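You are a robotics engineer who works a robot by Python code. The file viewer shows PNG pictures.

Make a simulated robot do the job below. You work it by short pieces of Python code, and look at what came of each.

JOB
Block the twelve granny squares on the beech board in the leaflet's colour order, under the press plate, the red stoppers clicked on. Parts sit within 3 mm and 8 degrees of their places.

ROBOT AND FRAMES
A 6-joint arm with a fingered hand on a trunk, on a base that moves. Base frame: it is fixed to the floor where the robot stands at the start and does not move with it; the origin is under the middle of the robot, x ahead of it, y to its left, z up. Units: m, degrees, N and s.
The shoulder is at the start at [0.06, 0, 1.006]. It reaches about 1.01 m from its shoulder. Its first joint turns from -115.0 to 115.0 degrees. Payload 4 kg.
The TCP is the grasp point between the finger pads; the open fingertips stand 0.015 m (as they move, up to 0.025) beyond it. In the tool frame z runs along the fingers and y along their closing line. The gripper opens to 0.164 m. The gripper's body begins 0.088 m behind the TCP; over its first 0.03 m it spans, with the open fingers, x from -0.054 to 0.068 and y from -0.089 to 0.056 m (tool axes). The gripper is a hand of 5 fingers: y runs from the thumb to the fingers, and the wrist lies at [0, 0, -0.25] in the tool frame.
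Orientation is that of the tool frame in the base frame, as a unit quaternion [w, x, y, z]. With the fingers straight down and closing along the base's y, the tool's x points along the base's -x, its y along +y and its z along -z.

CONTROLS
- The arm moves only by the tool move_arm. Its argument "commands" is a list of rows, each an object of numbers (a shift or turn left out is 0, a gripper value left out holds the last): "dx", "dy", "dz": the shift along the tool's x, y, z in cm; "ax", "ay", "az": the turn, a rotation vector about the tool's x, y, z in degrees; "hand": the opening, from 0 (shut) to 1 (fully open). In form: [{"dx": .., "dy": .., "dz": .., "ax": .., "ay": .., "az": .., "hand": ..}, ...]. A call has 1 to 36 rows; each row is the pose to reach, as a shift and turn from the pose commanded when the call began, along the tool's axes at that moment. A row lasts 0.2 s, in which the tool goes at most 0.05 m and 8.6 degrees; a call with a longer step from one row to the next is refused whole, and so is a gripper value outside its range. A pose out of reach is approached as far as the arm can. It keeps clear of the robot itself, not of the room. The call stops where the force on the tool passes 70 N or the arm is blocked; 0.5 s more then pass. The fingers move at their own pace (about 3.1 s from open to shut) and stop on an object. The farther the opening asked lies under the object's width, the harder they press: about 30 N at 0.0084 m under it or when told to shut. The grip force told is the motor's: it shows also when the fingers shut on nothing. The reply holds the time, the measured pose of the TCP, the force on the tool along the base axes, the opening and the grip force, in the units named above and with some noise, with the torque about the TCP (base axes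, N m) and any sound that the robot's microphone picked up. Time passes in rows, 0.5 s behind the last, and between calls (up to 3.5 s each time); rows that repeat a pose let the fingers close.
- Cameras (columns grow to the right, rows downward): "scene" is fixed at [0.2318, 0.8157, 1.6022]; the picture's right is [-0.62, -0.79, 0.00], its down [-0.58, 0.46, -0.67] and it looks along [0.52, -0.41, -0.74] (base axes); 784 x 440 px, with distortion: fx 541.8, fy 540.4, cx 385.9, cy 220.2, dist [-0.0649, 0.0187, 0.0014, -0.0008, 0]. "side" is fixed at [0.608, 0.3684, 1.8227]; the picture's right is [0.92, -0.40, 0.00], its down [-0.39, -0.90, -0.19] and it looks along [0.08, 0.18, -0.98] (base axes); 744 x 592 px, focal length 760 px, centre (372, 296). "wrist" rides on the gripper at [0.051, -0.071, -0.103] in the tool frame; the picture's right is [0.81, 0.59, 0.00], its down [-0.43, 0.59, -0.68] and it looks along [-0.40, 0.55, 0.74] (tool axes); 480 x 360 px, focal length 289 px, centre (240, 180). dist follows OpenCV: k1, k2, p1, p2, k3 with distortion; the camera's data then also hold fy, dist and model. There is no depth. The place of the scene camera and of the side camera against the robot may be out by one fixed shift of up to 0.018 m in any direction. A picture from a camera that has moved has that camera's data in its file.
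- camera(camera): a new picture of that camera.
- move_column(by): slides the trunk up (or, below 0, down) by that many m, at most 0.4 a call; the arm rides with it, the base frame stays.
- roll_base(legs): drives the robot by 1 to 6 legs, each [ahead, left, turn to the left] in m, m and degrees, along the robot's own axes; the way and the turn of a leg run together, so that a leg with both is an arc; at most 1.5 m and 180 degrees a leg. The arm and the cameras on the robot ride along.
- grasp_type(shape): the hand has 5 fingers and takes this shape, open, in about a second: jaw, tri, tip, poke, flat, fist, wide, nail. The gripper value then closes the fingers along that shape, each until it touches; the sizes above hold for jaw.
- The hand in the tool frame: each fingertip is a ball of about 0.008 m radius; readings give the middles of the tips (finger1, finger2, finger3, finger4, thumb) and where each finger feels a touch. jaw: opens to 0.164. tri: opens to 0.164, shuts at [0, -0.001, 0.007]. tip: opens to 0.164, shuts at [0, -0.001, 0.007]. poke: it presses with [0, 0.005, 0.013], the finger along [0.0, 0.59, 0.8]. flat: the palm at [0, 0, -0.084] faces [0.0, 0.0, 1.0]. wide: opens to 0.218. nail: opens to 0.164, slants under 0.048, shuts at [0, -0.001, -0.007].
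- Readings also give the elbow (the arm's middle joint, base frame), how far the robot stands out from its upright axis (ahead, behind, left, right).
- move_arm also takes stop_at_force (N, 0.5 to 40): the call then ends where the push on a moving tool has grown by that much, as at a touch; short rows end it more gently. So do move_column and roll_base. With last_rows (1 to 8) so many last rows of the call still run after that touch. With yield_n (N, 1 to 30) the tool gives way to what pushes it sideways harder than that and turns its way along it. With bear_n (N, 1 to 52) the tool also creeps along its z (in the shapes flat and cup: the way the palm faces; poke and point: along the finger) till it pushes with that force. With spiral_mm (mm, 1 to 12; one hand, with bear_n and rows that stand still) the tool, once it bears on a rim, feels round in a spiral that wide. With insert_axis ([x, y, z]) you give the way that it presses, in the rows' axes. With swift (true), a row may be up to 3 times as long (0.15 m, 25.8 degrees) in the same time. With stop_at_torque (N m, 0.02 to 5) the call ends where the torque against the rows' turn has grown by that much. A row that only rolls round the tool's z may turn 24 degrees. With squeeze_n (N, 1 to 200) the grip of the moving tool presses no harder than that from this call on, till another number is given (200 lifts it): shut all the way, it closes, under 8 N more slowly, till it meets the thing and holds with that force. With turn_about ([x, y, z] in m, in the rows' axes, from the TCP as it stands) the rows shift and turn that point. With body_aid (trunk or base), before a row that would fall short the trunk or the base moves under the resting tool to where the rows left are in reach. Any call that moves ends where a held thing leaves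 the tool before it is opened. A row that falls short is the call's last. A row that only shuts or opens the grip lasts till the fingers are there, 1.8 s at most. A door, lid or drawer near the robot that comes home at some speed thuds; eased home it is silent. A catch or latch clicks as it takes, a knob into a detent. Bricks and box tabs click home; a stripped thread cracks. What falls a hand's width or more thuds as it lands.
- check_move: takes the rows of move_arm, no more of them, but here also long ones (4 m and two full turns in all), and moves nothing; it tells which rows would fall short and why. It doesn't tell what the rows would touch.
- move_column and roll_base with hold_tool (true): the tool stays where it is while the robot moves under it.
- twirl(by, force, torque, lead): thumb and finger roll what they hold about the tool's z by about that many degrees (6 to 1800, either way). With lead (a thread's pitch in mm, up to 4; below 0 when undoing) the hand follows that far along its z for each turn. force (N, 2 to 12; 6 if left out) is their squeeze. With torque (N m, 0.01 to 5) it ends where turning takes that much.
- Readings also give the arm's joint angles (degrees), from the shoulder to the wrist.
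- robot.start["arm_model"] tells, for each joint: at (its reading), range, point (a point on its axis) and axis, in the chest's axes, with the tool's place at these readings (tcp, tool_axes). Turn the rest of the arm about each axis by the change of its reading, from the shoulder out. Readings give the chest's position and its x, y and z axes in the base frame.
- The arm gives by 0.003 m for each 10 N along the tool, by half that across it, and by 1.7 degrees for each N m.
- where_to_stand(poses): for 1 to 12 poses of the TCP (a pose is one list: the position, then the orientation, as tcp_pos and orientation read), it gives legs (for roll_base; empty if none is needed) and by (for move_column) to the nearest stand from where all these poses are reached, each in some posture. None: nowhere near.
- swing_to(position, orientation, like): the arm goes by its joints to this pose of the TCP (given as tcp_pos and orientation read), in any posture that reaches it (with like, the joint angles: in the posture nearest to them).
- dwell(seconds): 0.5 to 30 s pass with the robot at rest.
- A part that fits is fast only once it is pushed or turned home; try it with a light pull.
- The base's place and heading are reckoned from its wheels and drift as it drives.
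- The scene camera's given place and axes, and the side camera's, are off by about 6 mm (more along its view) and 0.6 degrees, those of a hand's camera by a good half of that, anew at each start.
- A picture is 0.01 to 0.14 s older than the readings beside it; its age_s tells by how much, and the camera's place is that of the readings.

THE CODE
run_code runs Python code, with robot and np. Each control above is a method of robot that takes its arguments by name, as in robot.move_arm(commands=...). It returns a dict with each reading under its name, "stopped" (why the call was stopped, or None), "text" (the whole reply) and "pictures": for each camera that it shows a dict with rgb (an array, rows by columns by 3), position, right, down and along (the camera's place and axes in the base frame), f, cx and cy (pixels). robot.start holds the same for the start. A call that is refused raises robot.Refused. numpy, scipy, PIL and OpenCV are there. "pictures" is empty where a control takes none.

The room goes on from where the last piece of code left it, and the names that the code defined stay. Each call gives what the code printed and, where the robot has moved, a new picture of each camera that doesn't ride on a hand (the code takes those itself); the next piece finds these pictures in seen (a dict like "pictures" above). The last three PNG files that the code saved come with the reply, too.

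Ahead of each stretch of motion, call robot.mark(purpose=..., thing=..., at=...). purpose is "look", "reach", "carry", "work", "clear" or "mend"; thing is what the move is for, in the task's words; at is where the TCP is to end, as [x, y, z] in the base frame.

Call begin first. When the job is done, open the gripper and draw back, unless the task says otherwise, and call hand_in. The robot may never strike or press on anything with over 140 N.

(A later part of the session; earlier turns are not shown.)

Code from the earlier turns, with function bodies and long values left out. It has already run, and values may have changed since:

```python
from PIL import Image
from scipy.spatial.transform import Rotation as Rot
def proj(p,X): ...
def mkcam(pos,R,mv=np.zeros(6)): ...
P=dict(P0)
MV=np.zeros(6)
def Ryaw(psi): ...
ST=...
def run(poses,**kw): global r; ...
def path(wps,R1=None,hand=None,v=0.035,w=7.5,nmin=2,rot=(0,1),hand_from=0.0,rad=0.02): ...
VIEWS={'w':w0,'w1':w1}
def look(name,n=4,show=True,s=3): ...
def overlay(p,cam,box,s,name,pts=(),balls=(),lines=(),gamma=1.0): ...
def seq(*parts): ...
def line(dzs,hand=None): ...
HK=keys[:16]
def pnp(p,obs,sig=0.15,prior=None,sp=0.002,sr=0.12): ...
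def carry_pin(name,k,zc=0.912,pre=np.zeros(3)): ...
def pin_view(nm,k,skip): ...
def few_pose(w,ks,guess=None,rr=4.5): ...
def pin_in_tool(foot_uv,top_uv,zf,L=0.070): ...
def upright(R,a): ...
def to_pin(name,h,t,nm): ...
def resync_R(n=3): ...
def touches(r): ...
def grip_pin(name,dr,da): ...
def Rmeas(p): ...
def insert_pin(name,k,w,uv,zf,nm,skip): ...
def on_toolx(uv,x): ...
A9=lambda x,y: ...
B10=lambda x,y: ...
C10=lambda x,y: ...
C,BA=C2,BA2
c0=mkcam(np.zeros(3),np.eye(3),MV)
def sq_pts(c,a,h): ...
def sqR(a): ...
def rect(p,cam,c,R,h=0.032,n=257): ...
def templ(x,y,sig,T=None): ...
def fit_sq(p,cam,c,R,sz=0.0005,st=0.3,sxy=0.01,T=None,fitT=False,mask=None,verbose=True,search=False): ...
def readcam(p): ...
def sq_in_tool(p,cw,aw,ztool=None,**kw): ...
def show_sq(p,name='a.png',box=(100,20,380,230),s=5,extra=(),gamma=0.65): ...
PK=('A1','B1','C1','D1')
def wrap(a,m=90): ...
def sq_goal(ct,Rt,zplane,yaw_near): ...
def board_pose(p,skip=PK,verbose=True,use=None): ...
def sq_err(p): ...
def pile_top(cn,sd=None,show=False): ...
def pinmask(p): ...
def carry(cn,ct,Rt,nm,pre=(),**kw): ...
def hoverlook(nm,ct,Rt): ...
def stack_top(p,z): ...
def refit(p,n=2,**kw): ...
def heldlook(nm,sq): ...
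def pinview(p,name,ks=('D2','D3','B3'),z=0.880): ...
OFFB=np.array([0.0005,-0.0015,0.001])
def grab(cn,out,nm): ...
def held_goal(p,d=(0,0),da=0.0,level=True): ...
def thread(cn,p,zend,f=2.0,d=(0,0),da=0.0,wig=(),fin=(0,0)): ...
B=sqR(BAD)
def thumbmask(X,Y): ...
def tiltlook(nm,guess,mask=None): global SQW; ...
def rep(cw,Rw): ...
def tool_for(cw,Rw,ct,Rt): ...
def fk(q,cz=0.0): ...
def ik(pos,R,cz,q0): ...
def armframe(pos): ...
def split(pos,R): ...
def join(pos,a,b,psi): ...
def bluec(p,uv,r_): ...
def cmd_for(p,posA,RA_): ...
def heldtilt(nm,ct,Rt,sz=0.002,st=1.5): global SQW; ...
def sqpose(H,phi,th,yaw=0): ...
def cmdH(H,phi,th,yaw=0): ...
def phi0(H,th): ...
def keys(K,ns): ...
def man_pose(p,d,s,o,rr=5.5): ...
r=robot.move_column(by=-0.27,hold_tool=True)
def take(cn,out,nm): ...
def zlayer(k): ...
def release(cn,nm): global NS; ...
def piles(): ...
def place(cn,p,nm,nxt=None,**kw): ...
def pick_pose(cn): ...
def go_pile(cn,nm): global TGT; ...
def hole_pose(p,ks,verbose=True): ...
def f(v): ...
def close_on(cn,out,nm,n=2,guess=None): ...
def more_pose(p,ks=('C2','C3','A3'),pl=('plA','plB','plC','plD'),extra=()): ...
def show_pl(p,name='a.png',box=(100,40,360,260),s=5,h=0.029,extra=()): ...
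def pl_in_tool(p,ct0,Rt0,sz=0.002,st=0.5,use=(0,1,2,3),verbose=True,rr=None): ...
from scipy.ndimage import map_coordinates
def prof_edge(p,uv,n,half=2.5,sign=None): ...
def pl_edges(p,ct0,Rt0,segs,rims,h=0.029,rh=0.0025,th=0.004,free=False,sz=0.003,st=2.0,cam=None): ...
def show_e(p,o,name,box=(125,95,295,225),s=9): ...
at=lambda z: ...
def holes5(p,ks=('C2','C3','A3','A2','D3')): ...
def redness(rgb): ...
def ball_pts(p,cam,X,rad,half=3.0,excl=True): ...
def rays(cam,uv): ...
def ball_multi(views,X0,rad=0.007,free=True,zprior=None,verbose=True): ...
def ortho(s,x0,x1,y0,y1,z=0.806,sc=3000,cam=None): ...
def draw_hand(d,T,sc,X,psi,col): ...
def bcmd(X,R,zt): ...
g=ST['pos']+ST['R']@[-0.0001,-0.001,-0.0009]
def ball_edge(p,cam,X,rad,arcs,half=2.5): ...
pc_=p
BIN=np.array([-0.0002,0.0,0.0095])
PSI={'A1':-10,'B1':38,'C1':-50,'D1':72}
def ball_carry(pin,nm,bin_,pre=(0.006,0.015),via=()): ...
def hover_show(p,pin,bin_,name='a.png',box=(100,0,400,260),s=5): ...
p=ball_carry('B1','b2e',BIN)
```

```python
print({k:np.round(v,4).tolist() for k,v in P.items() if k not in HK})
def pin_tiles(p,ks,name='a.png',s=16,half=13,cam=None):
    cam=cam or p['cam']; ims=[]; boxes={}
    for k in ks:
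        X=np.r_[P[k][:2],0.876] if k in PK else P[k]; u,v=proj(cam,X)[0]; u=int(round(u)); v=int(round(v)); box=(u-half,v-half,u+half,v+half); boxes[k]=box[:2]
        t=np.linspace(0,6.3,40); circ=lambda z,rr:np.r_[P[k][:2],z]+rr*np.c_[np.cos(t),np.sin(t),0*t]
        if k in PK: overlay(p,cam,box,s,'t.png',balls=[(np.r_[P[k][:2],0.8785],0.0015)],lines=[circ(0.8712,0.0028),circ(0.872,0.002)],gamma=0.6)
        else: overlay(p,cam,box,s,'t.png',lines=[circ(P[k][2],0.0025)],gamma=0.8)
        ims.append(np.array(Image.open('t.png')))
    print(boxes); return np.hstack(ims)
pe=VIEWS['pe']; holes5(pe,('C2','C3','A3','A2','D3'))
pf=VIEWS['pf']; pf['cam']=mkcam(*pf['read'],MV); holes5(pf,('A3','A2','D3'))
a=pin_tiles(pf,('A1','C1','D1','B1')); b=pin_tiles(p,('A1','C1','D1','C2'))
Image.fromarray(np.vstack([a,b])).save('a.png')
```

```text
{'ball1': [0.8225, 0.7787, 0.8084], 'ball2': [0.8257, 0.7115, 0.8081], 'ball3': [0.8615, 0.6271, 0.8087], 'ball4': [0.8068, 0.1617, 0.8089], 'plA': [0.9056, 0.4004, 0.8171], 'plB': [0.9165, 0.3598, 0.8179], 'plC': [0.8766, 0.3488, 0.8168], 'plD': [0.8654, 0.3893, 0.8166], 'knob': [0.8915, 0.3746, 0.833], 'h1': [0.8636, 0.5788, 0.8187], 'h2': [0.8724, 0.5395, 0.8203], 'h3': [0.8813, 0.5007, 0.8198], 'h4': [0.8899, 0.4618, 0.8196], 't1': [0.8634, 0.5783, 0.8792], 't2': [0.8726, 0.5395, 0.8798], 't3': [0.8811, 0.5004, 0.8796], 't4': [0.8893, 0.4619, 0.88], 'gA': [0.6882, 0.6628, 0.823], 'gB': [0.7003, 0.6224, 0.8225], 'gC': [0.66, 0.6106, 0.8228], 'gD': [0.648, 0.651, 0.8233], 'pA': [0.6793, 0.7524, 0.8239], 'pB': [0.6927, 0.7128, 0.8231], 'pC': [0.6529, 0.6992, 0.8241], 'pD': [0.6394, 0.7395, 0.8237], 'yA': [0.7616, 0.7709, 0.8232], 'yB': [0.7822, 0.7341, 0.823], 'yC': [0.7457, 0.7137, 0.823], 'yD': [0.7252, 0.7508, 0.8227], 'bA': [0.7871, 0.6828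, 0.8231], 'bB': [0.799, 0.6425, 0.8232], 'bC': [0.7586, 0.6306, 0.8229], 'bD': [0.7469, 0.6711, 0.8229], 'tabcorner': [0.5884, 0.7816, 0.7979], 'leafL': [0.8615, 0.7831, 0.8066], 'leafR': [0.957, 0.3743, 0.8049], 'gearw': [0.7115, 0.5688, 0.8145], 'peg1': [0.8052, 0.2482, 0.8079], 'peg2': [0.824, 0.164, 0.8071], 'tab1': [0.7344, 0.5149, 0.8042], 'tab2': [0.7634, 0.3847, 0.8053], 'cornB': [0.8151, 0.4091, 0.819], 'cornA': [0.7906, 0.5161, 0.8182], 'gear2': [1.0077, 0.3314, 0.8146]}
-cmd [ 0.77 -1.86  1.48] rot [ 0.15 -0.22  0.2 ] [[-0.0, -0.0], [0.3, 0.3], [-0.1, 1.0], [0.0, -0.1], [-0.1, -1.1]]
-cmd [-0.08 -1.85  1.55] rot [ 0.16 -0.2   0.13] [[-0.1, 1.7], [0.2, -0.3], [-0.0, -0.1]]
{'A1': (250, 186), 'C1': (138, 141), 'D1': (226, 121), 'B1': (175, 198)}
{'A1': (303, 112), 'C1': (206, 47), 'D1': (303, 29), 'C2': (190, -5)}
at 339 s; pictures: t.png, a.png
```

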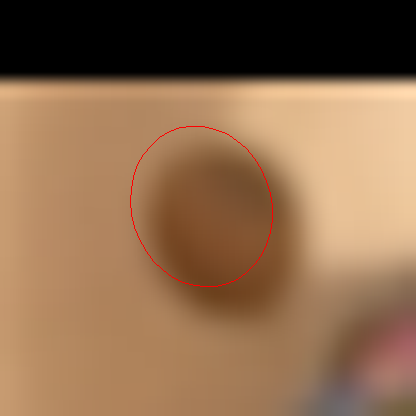

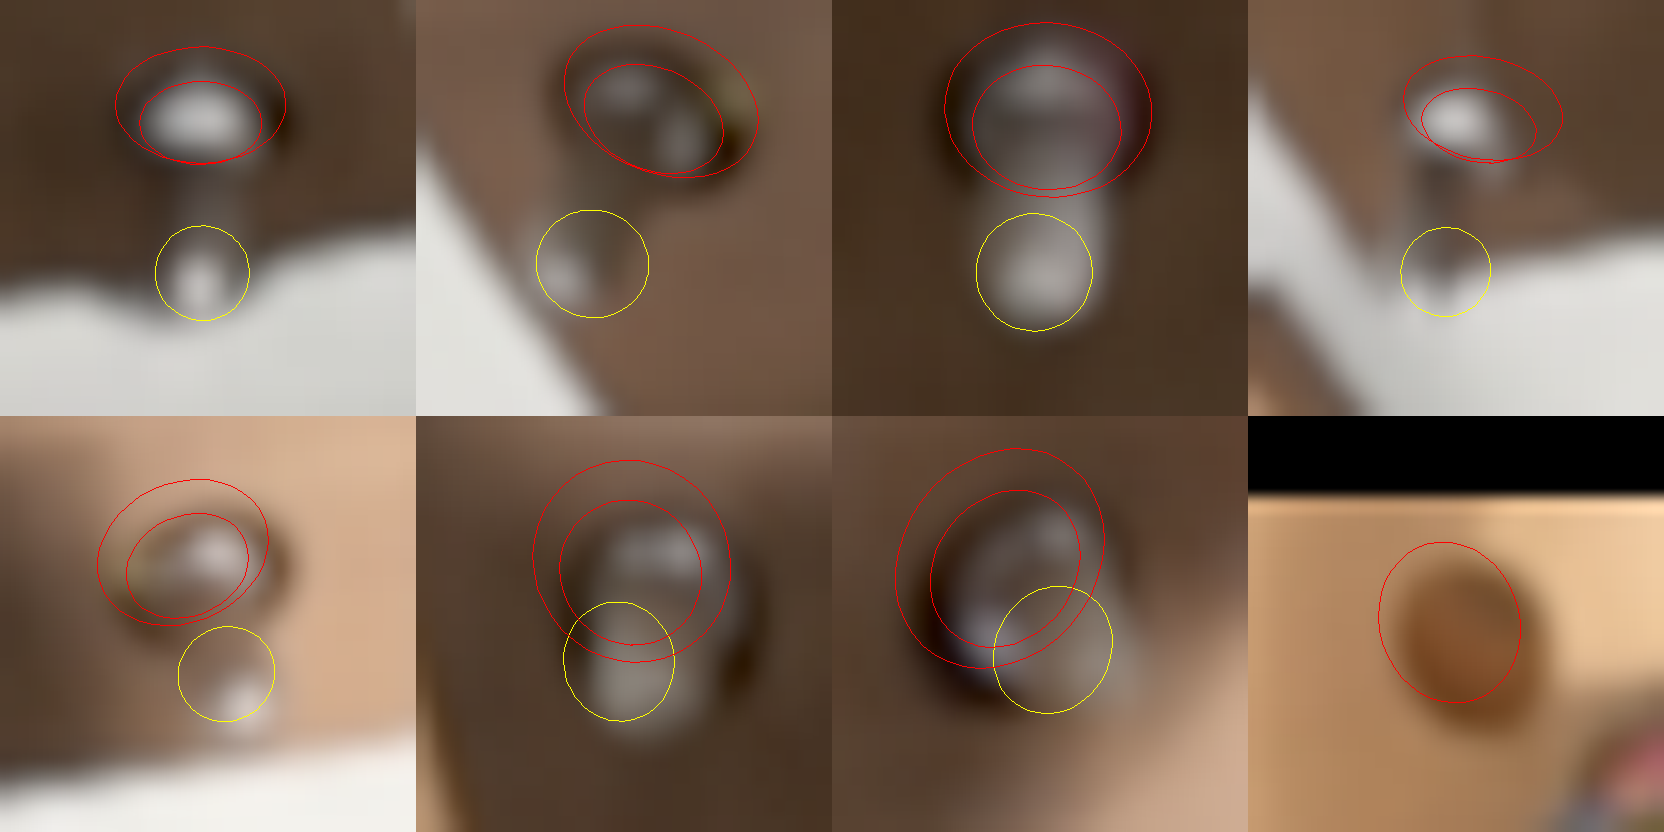

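```python
TIP=lambda k:np.r_[P[k][:2],0.8785]
def tip_pose(p,d,sig=0.35):
    obs=[(TIP(k) if k in PK else P[k],np.array(uv,float)) for k,uv in d.items()]
    pos,R,e=pnp(p,obs,prior=p['read'],sig=sig,sp=0.001,sr=0.08); p['fit']=(pos,R); p['cam']=mkcam(pos,R,MV)
    print('-cmd',np.round((pos-p['st']['pos'])*1e3,2),'-read',np.round((pos-p['read'][0])*1e3,2),'rot',np.round(np.degrees(Rot.from_matrix(R@p['st']['R'].T).as_rotvec()),2),np.round(e,1).tolist())
tip_pose(p,{'A1':(318.0,129.44),'C1':(220.3,63.9),'D1':(318.8,44.6),'C2':(204.06,9.6)})
hover_show(p,'B1',BIN,'b.png',box=(170,0,350,190),s=7)
overlay(p,c0,(205,125,275,195),12,'a.png',balls=[(BIN,0.008)],gamma=0.6)
# earlier free view of the same ball, for its apparent size
overlay(VIEWS['b2b'],c0,(205,125,275,195),12,'t.png',balls=[(np.array([-0.0002,-0.0002,0.0086]),0.008)],gamma=0.6)
Image.fromarray(np.hstack([np.array(Image.open(n)) for n in ('a.png','t.png')])).save('a.png')
```

```text
-cmd [ 0.81 -1.36  0.85] -read [-0.48 -0.74 -0.29] rot [ 0.08 -0.23  0.22] [[0.5, -0.1], [0.1, -0.1], [-0.4, 0.6], [-0.1, -0.4]]
ball - pin (u,v,z) mm [ 0.38  0.07 11.35]
at 339 s; pictures: b.png, t.png, a.png
```

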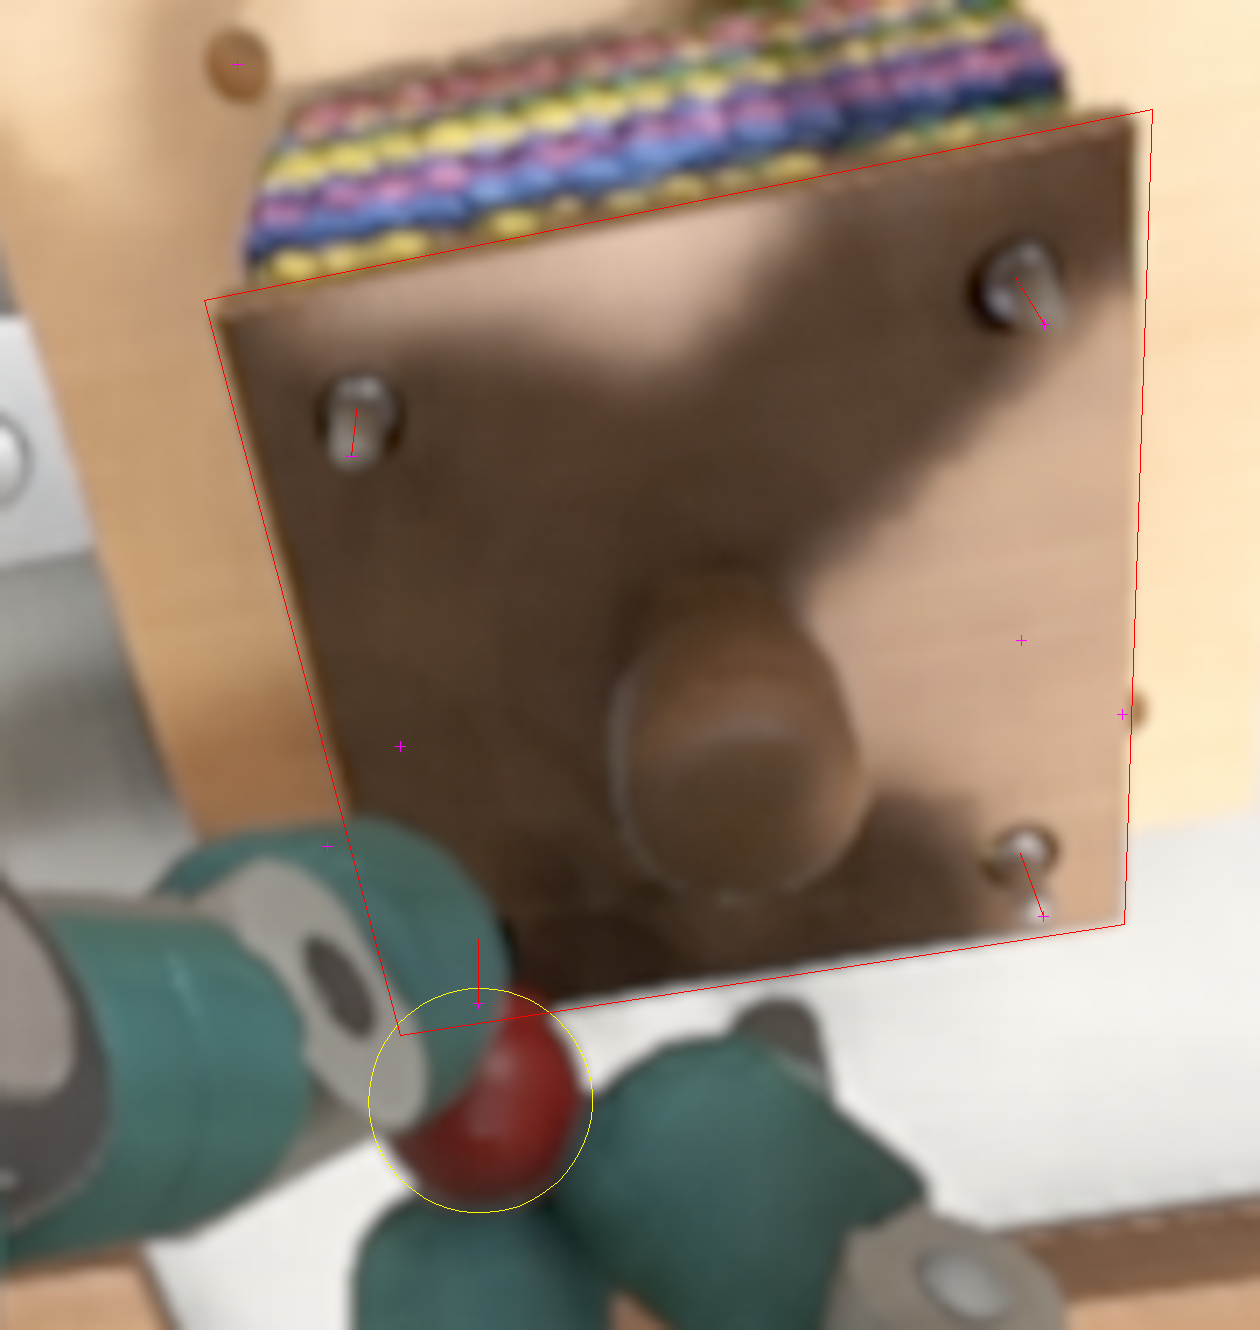

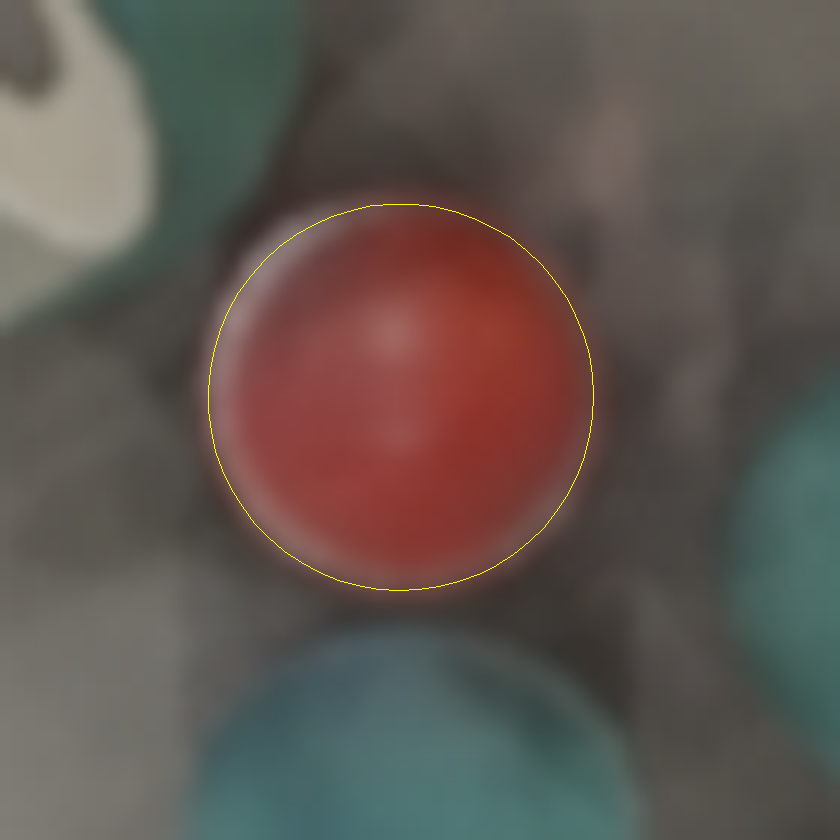

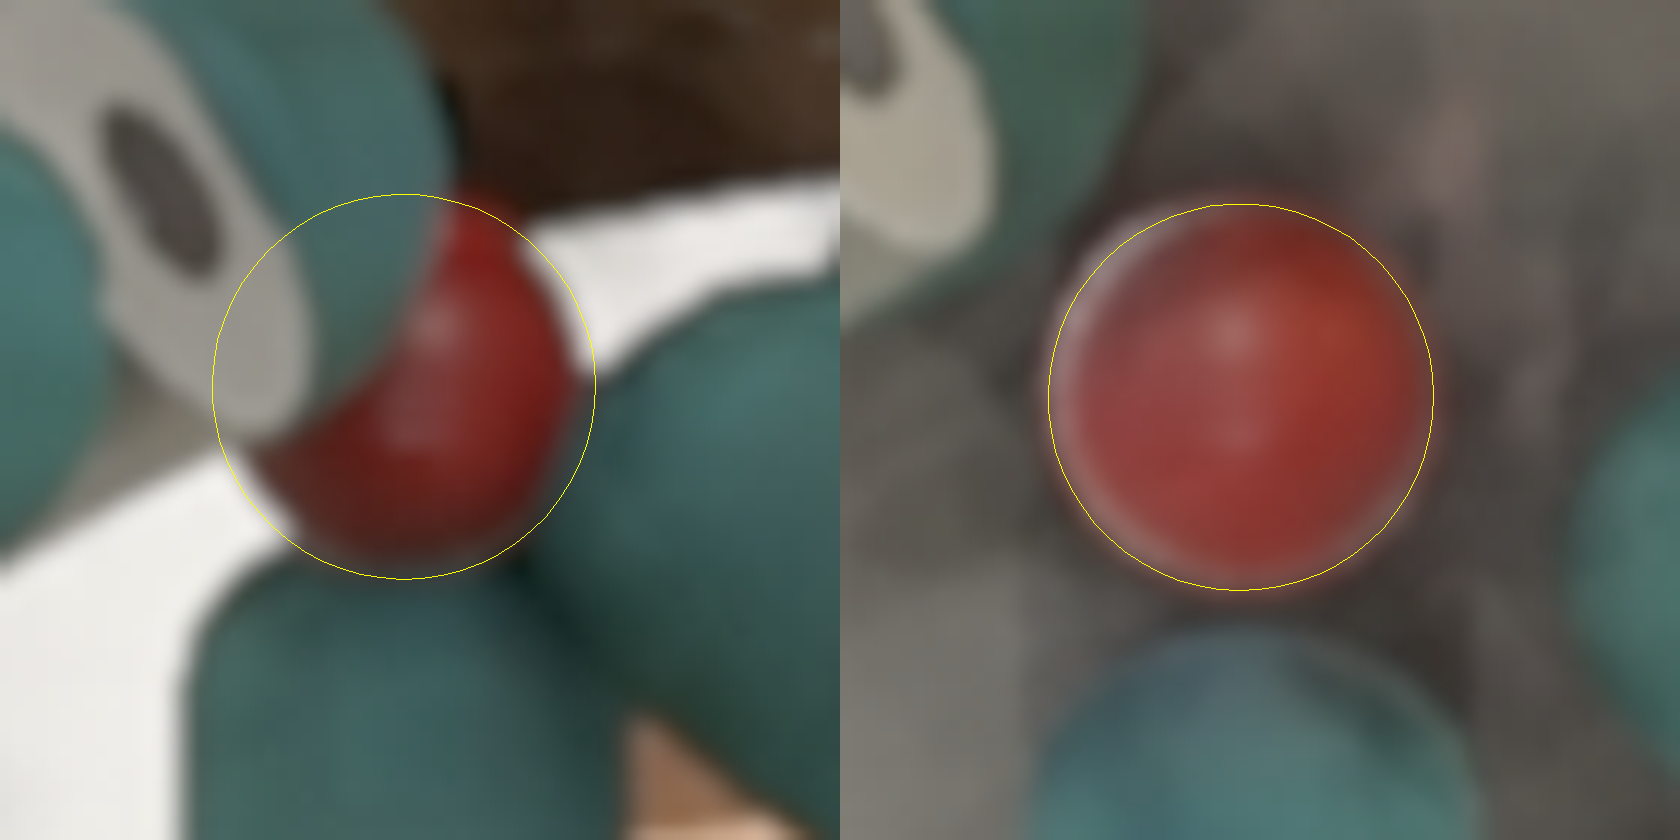

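```python
def ball_down(p,pin,bin_,f=2.5,zend=0.8795,gain=0.8,d=(0,0)):
    pos,R=p['fit']; X=pos+R@bin_; e=np.r_[(P[pin]-X)[:2],0]*gain+B@np.r_[np.array(d)*1e-3,0]
    g=ST['pos']+e; ST['zoff']=g[2]-X[2]
    zs=[z for z in (0.8895,0.888,0.8868,0.8856,0.8844,0.8832,0.882,0.8808,0.8795) if z<X[2]-0.0005 and z>=zend-1e-6]
    ps=[(np.r_[g[:2],z+ST['zoff']],ST['R'],None) for z in zs]
    robot.mark(purpose='carry',thing='red stopper',at=[float(x) for x in ps[-1][0]])
    run(ps,stop_at_force=f)
    if r['stopped']: ST['pos']=np.r_[ST['aim'][0][:2],r['tcp_pos'][2]-0.001]
    print('ball centre z by reading',round(r['tcp_pos'][2]-bin_[2],4))
ball_down(p,'B1',BIN)
p=look('b2f',n=8,show=False); readcam(p); p['fit']=p['read']; p['cam']=mkcam(*p['read'],MV); hover_show(p,'B1',BIN,'b.png',box=(170,0,350,190),s=7); print(r['fingertips'])
```

```text
t 341.1 pos [0.7743, 0.4346, 0.8891] err [ 0.8 -1.4  1. ] [ 0.16 -0.2   0.2 ] F [0.7, -0.2, -0.4] T [0.0, -0.01, -0.03] w 0.0128 ff 6.1 stop None
   > touch: [-, [0.0052, 0.006, 0.0077], [-0.0039, 0.0079, 0.0077], -, [-0.002, -0.0071, 0.0065]]
   > joints allow a turn about the tool's z of: [180.0, -160.0]
ball centre z by reading 0.8796
b2f cam-derived tool - cmd mm [ 0.64 -0.36  0.65] deg [ 0.02 -0.33  0.23]
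ball - pin (u,v,z) mm [ 0.11  0.5  -0.55]
[[0.0881, -0.0293, 0.0053], [0.0081, 0.0111, 0.0059], [-0.0083, 0.0109, 0.0079], [-0.0882, -0.0295, 0.0056], [0.0005, -0.012, 0.0043]]
at 341 s; pictures: scene, side, b.png
```

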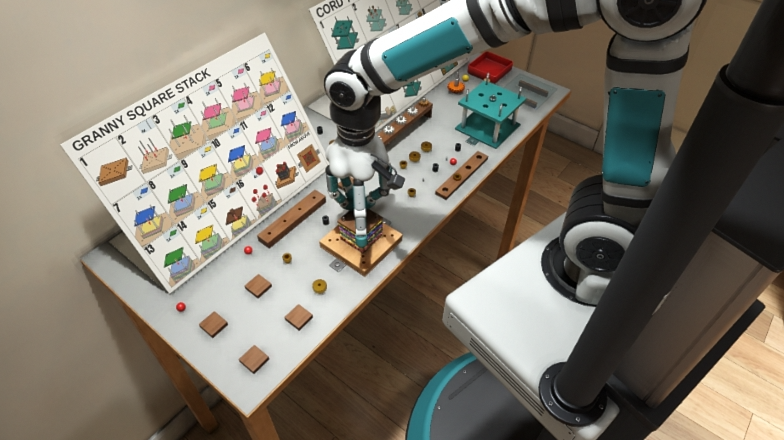

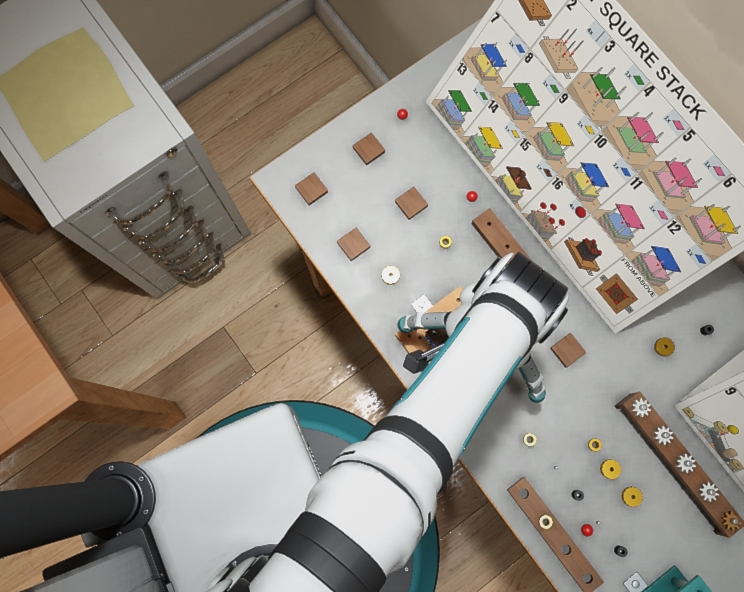

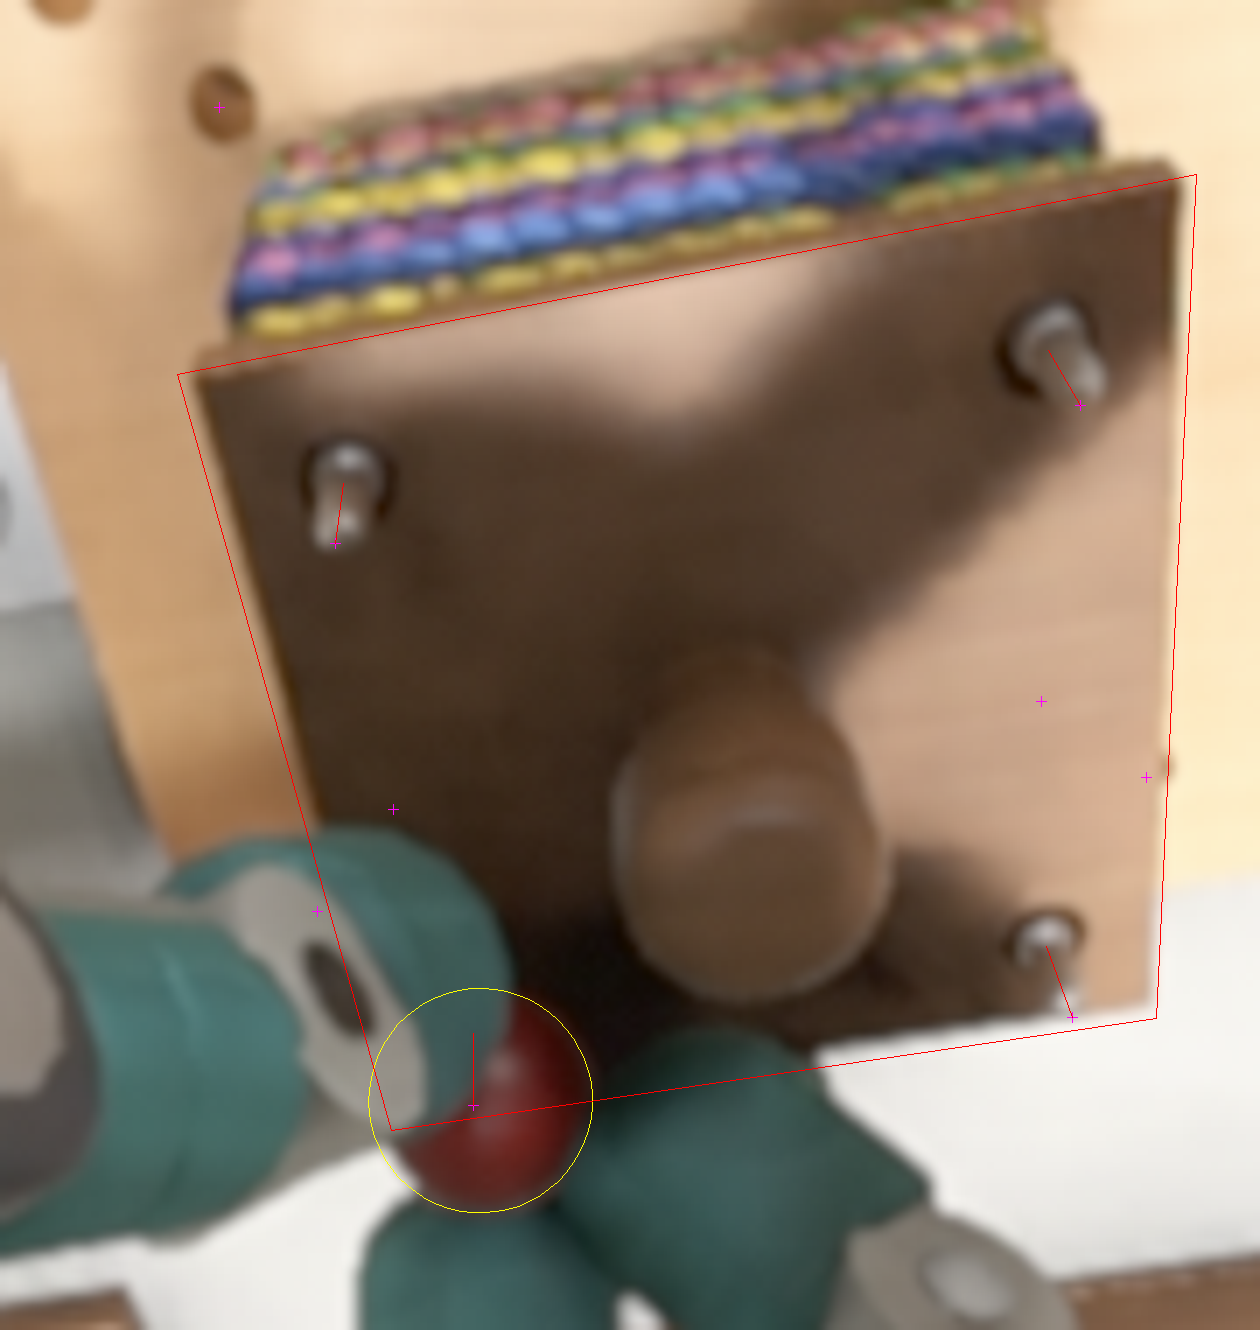

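```python
robot.mark(purpose='work',thing='red stopper',at=[float(x) for x in ST['pos']-[0,0,0.001]])
pre=ST['pos'].copy()
run([(ST['pos'],ST['R'],0.0)]*6,squeeze_n=22,bear_n=12)
p=look('b2g',n=8,show=False); readcam(p); p['fit']=p['read']; p['cam']=mkcam(*p['read'],MV); hover_show(p,'B1',BIN,'b.png',box=(170,0,350,190),s=7); print(r['fingertips'])
```

```text
t 342.5 pos [0.773, 0.434, 0.8873] err [-0.5 -2.  -0.8] [ 0.16 -0.46  0.3 ] F [1.2, 0.5, 12.2] T [0.0, 0.02, 0.01] w 0.0124 ff 21.8 stop None
   > mean force: [0.15, 0.22, 8.98]
   > touch: [-, [0.005, 0.0055, 0.0074], [-0.0039, 0.0069, 0.0076], -, [-0.0002, -0.007, 0.0061]]
   > joints allow a turn about the tool's z of: [180.0, -160.0]
   > heard: snap
b2g cam-derived tool - cmd mm [ 0.77  0.28 -1.1 ] deg [ 0.19 -0.52  0.06]
ball - pin (u,v,z) mm [-0.88 -0.27 -2.75]
[[0.0903, -0.0293, 0.0044], [0.0066, 0.0099, 0.0063], [-0.0069, 0.0099, 0.0063], [-0.0901, -0.0291, 0.005], [-0.0003, -0.0114, 0.0051]]
at 343 s; pictures: scene, side, b.png
```

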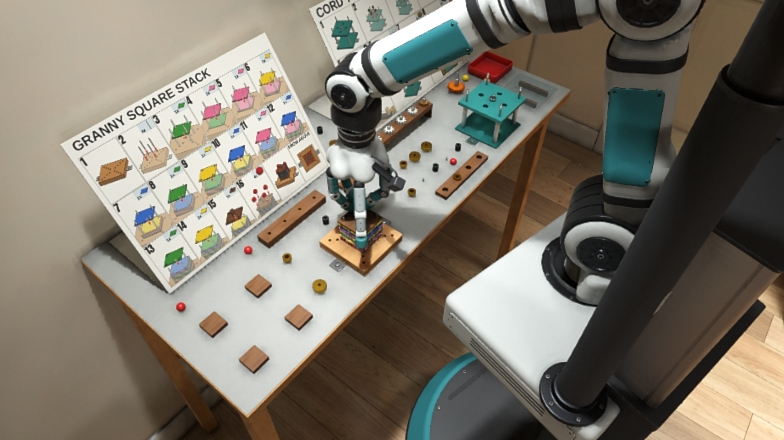

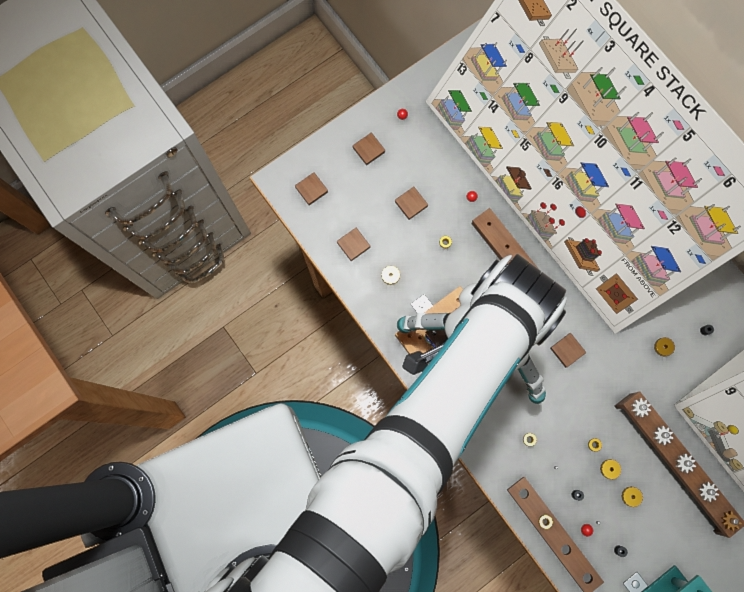

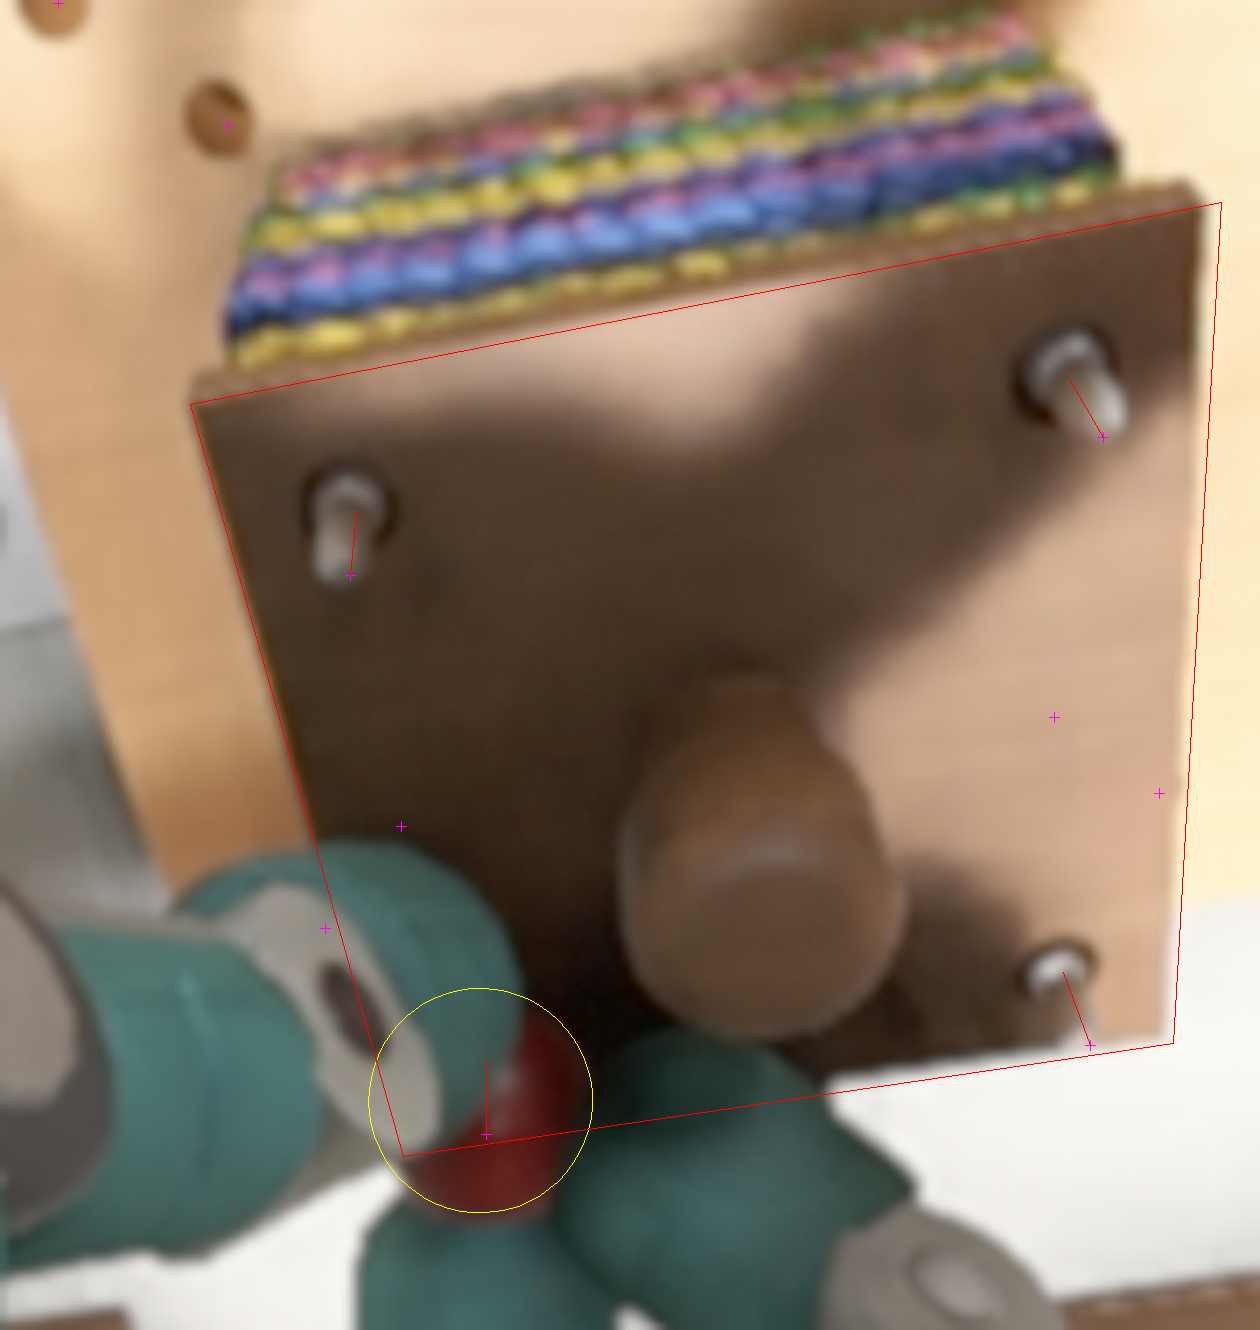

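```python
ST['pos']=np.r_[pre[:2],0.8873-0.001-0.0036]
robot.mark(purpose='work',thing='red stopper',at=[float(x) for x in ST['pos']+[0,0,0.0058]])
run(line([0.003,0.0058,0.0058,0.0058]))
p=look('b2h',n=8,show=False); readcam(p); p['fit']=p['read']; p['cam']=mkcam(*p['read'],MV); hover_show(p,'B1',BIN,'b.png',box=(170,0,350,190),s=7); print(r['fingertips'])
```

```text
t 343.4 pos [0.7741, 0.4341, 0.8873] err [ 0.6 -1.9 -1.2] [ 0.16 -0.2   0.15] F [0.3, 0.3, 1.8] T [0.02, -0.03, 0.02] w 0.0123 ff 22.4 stop None
   > mean force: [-0.38, 0.27, 1.95]
   > touch: [-, [0.0049, 0.0057, 0.0067], [-0.0042, 0.0072, 0.0074], -, [0.0001, -0.0061, 0.0065]]
   > joints allow a turn about the tool's z of: [180.0, -160.0]
b2h cam-derived tool - cmd mm [ 0.89 -1.13 -0.84] deg [ 0.08 -0.3   0.05]
ball - pin (u,v,z) mm [-0.01 -0.12 -2.02]
[[0.0903, -0.0293, 0.0044], [0.0066, 0.0099, 0.0063], [-0.0069, 0.0099, 0.0063], [-0.0901, -0.0291, 0.005], [-0.0003, -0.0114, 0.0051]]
at 343 s; pictures: scene, side, b.png
```

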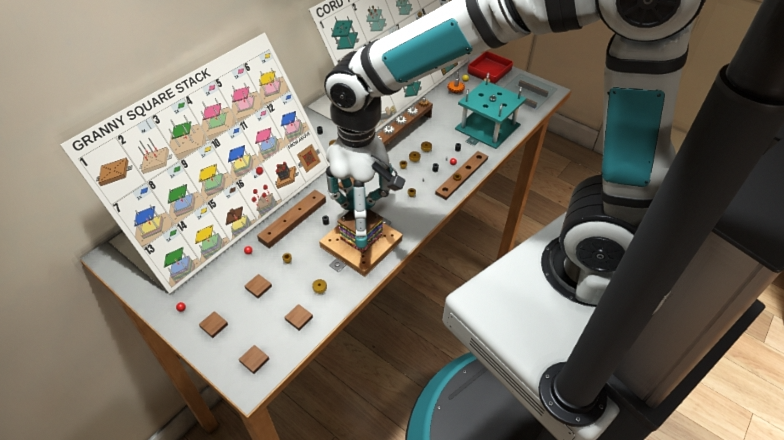

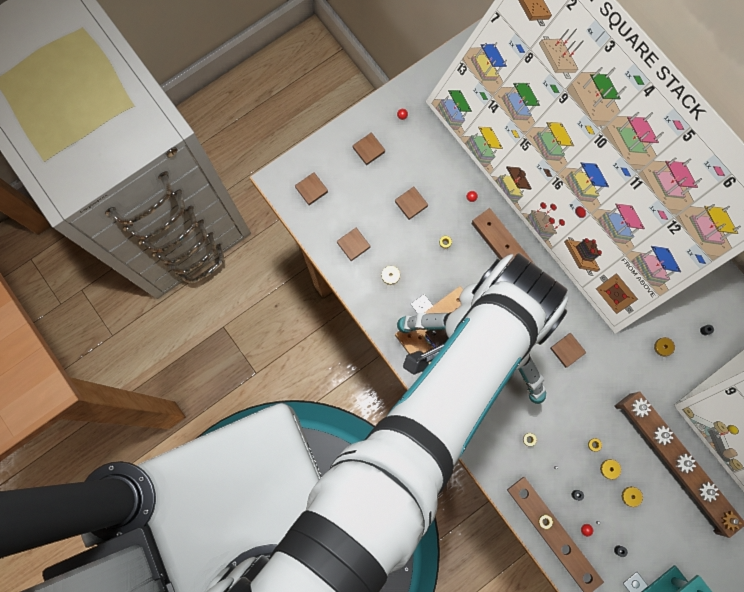

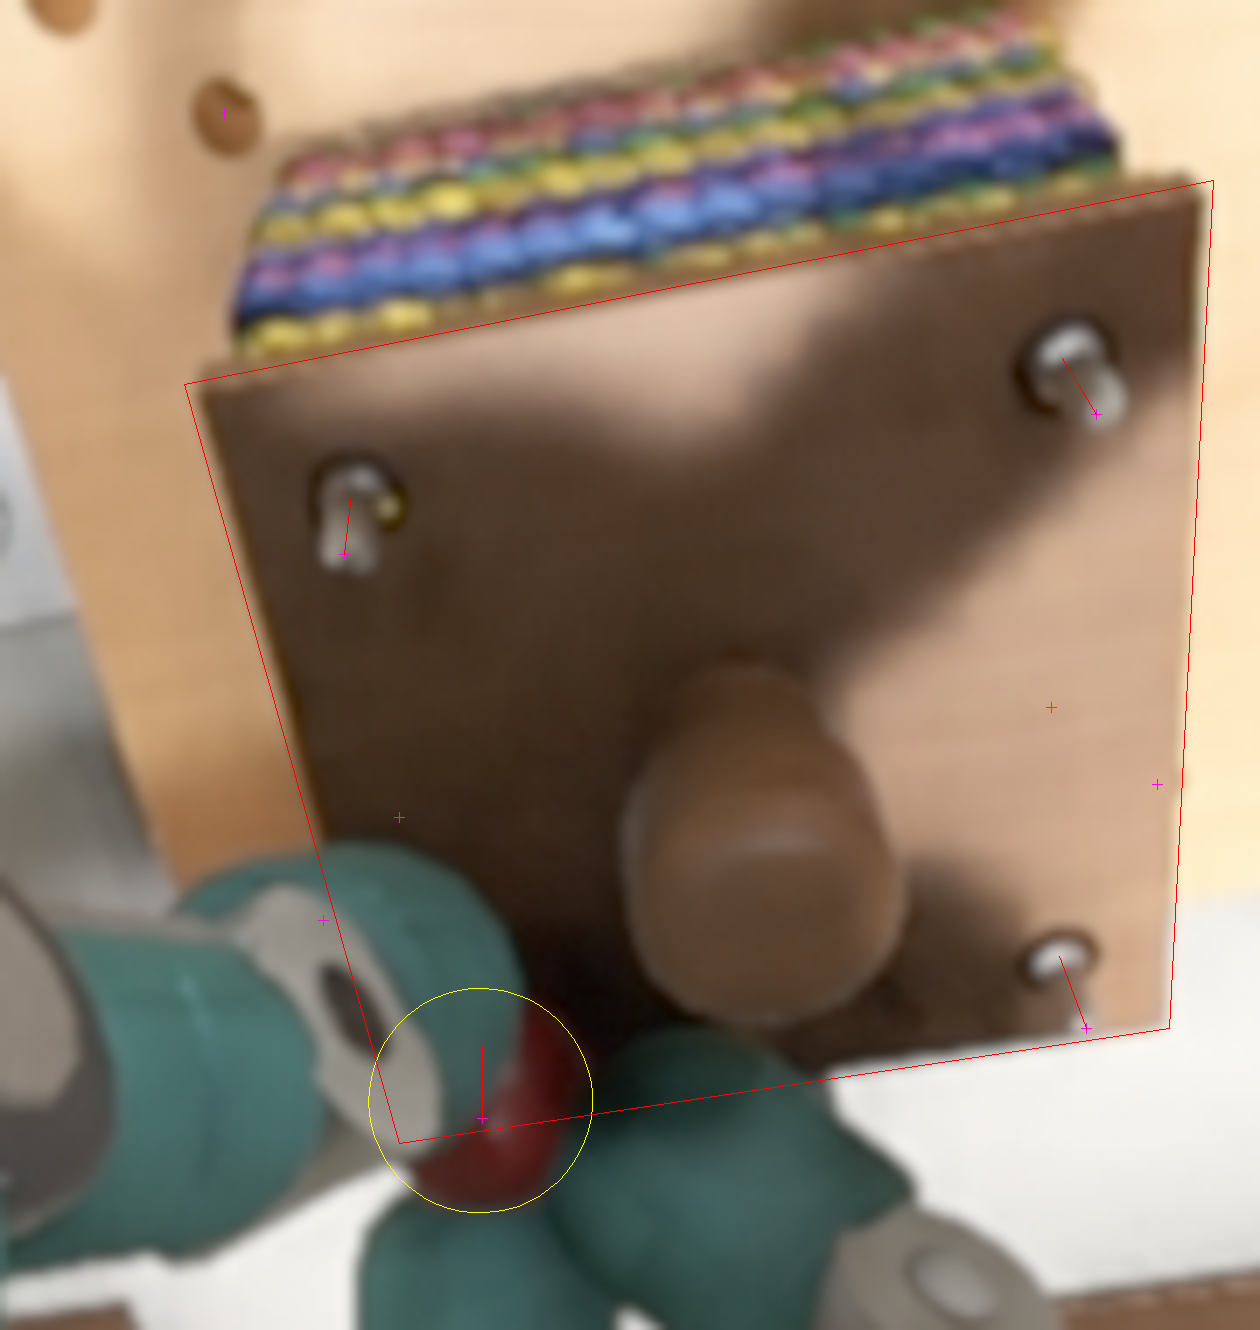

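```python
ST['pos']=np.r_[pre[:2],0.8860]
robot.mark(purpose='work',thing='red stopper',at=[float(x) for x in ST['pos']+[0,0,0.0025]])
run(line([0.0025,0.0025,0.0025]))
p=look('b2i',n=8,show=False); readcam(p); p['fit']=p['read']; p['cam']=mkcam(*p['read'],MV); hover_show(p,'B1',BIN,'b.png',box=(170,0,350,190),s=7); print(r['fingertips'])
```

```text
t 344.1 pos [0.7728, 0.4352, 0.8895] err [-0.7 -0.8  1. ] [ 0.16 -0.2   0.15] F [0.1, -0.4, -0.3] T [0.0, 0.02, -0.03] w 0.0122 ff 22.1 stop None
   > mean force: [0.06, 0.09, 0.18]
   > touch: [-, [0.005, 0.0057, 0.0075], [-0.0038, 0.0064, 0.0075], -, [-0.0001, -0.0069, 0.0073]]
   > joints allow a turn about the tool's z of: [180.0, -160.0]
b2i cam-derived tool - cmd mm [ 1.7  -1.03  0.08] deg [ 0.08 -0.25  0.12]
ball - pin (u,v,z) mm [-0.12  0.52 -0.46]
[[0.0903, -0.0293, 0.0044], [0.0066, 0.0099, 0.0063], [-0.0069, 0.0099, 0.0063], [-0.0901, -0.0291, 0.005], [-0.0003, -0.0114, 0.0051]]
at 344 s; pictures: scene, side, b.png
```

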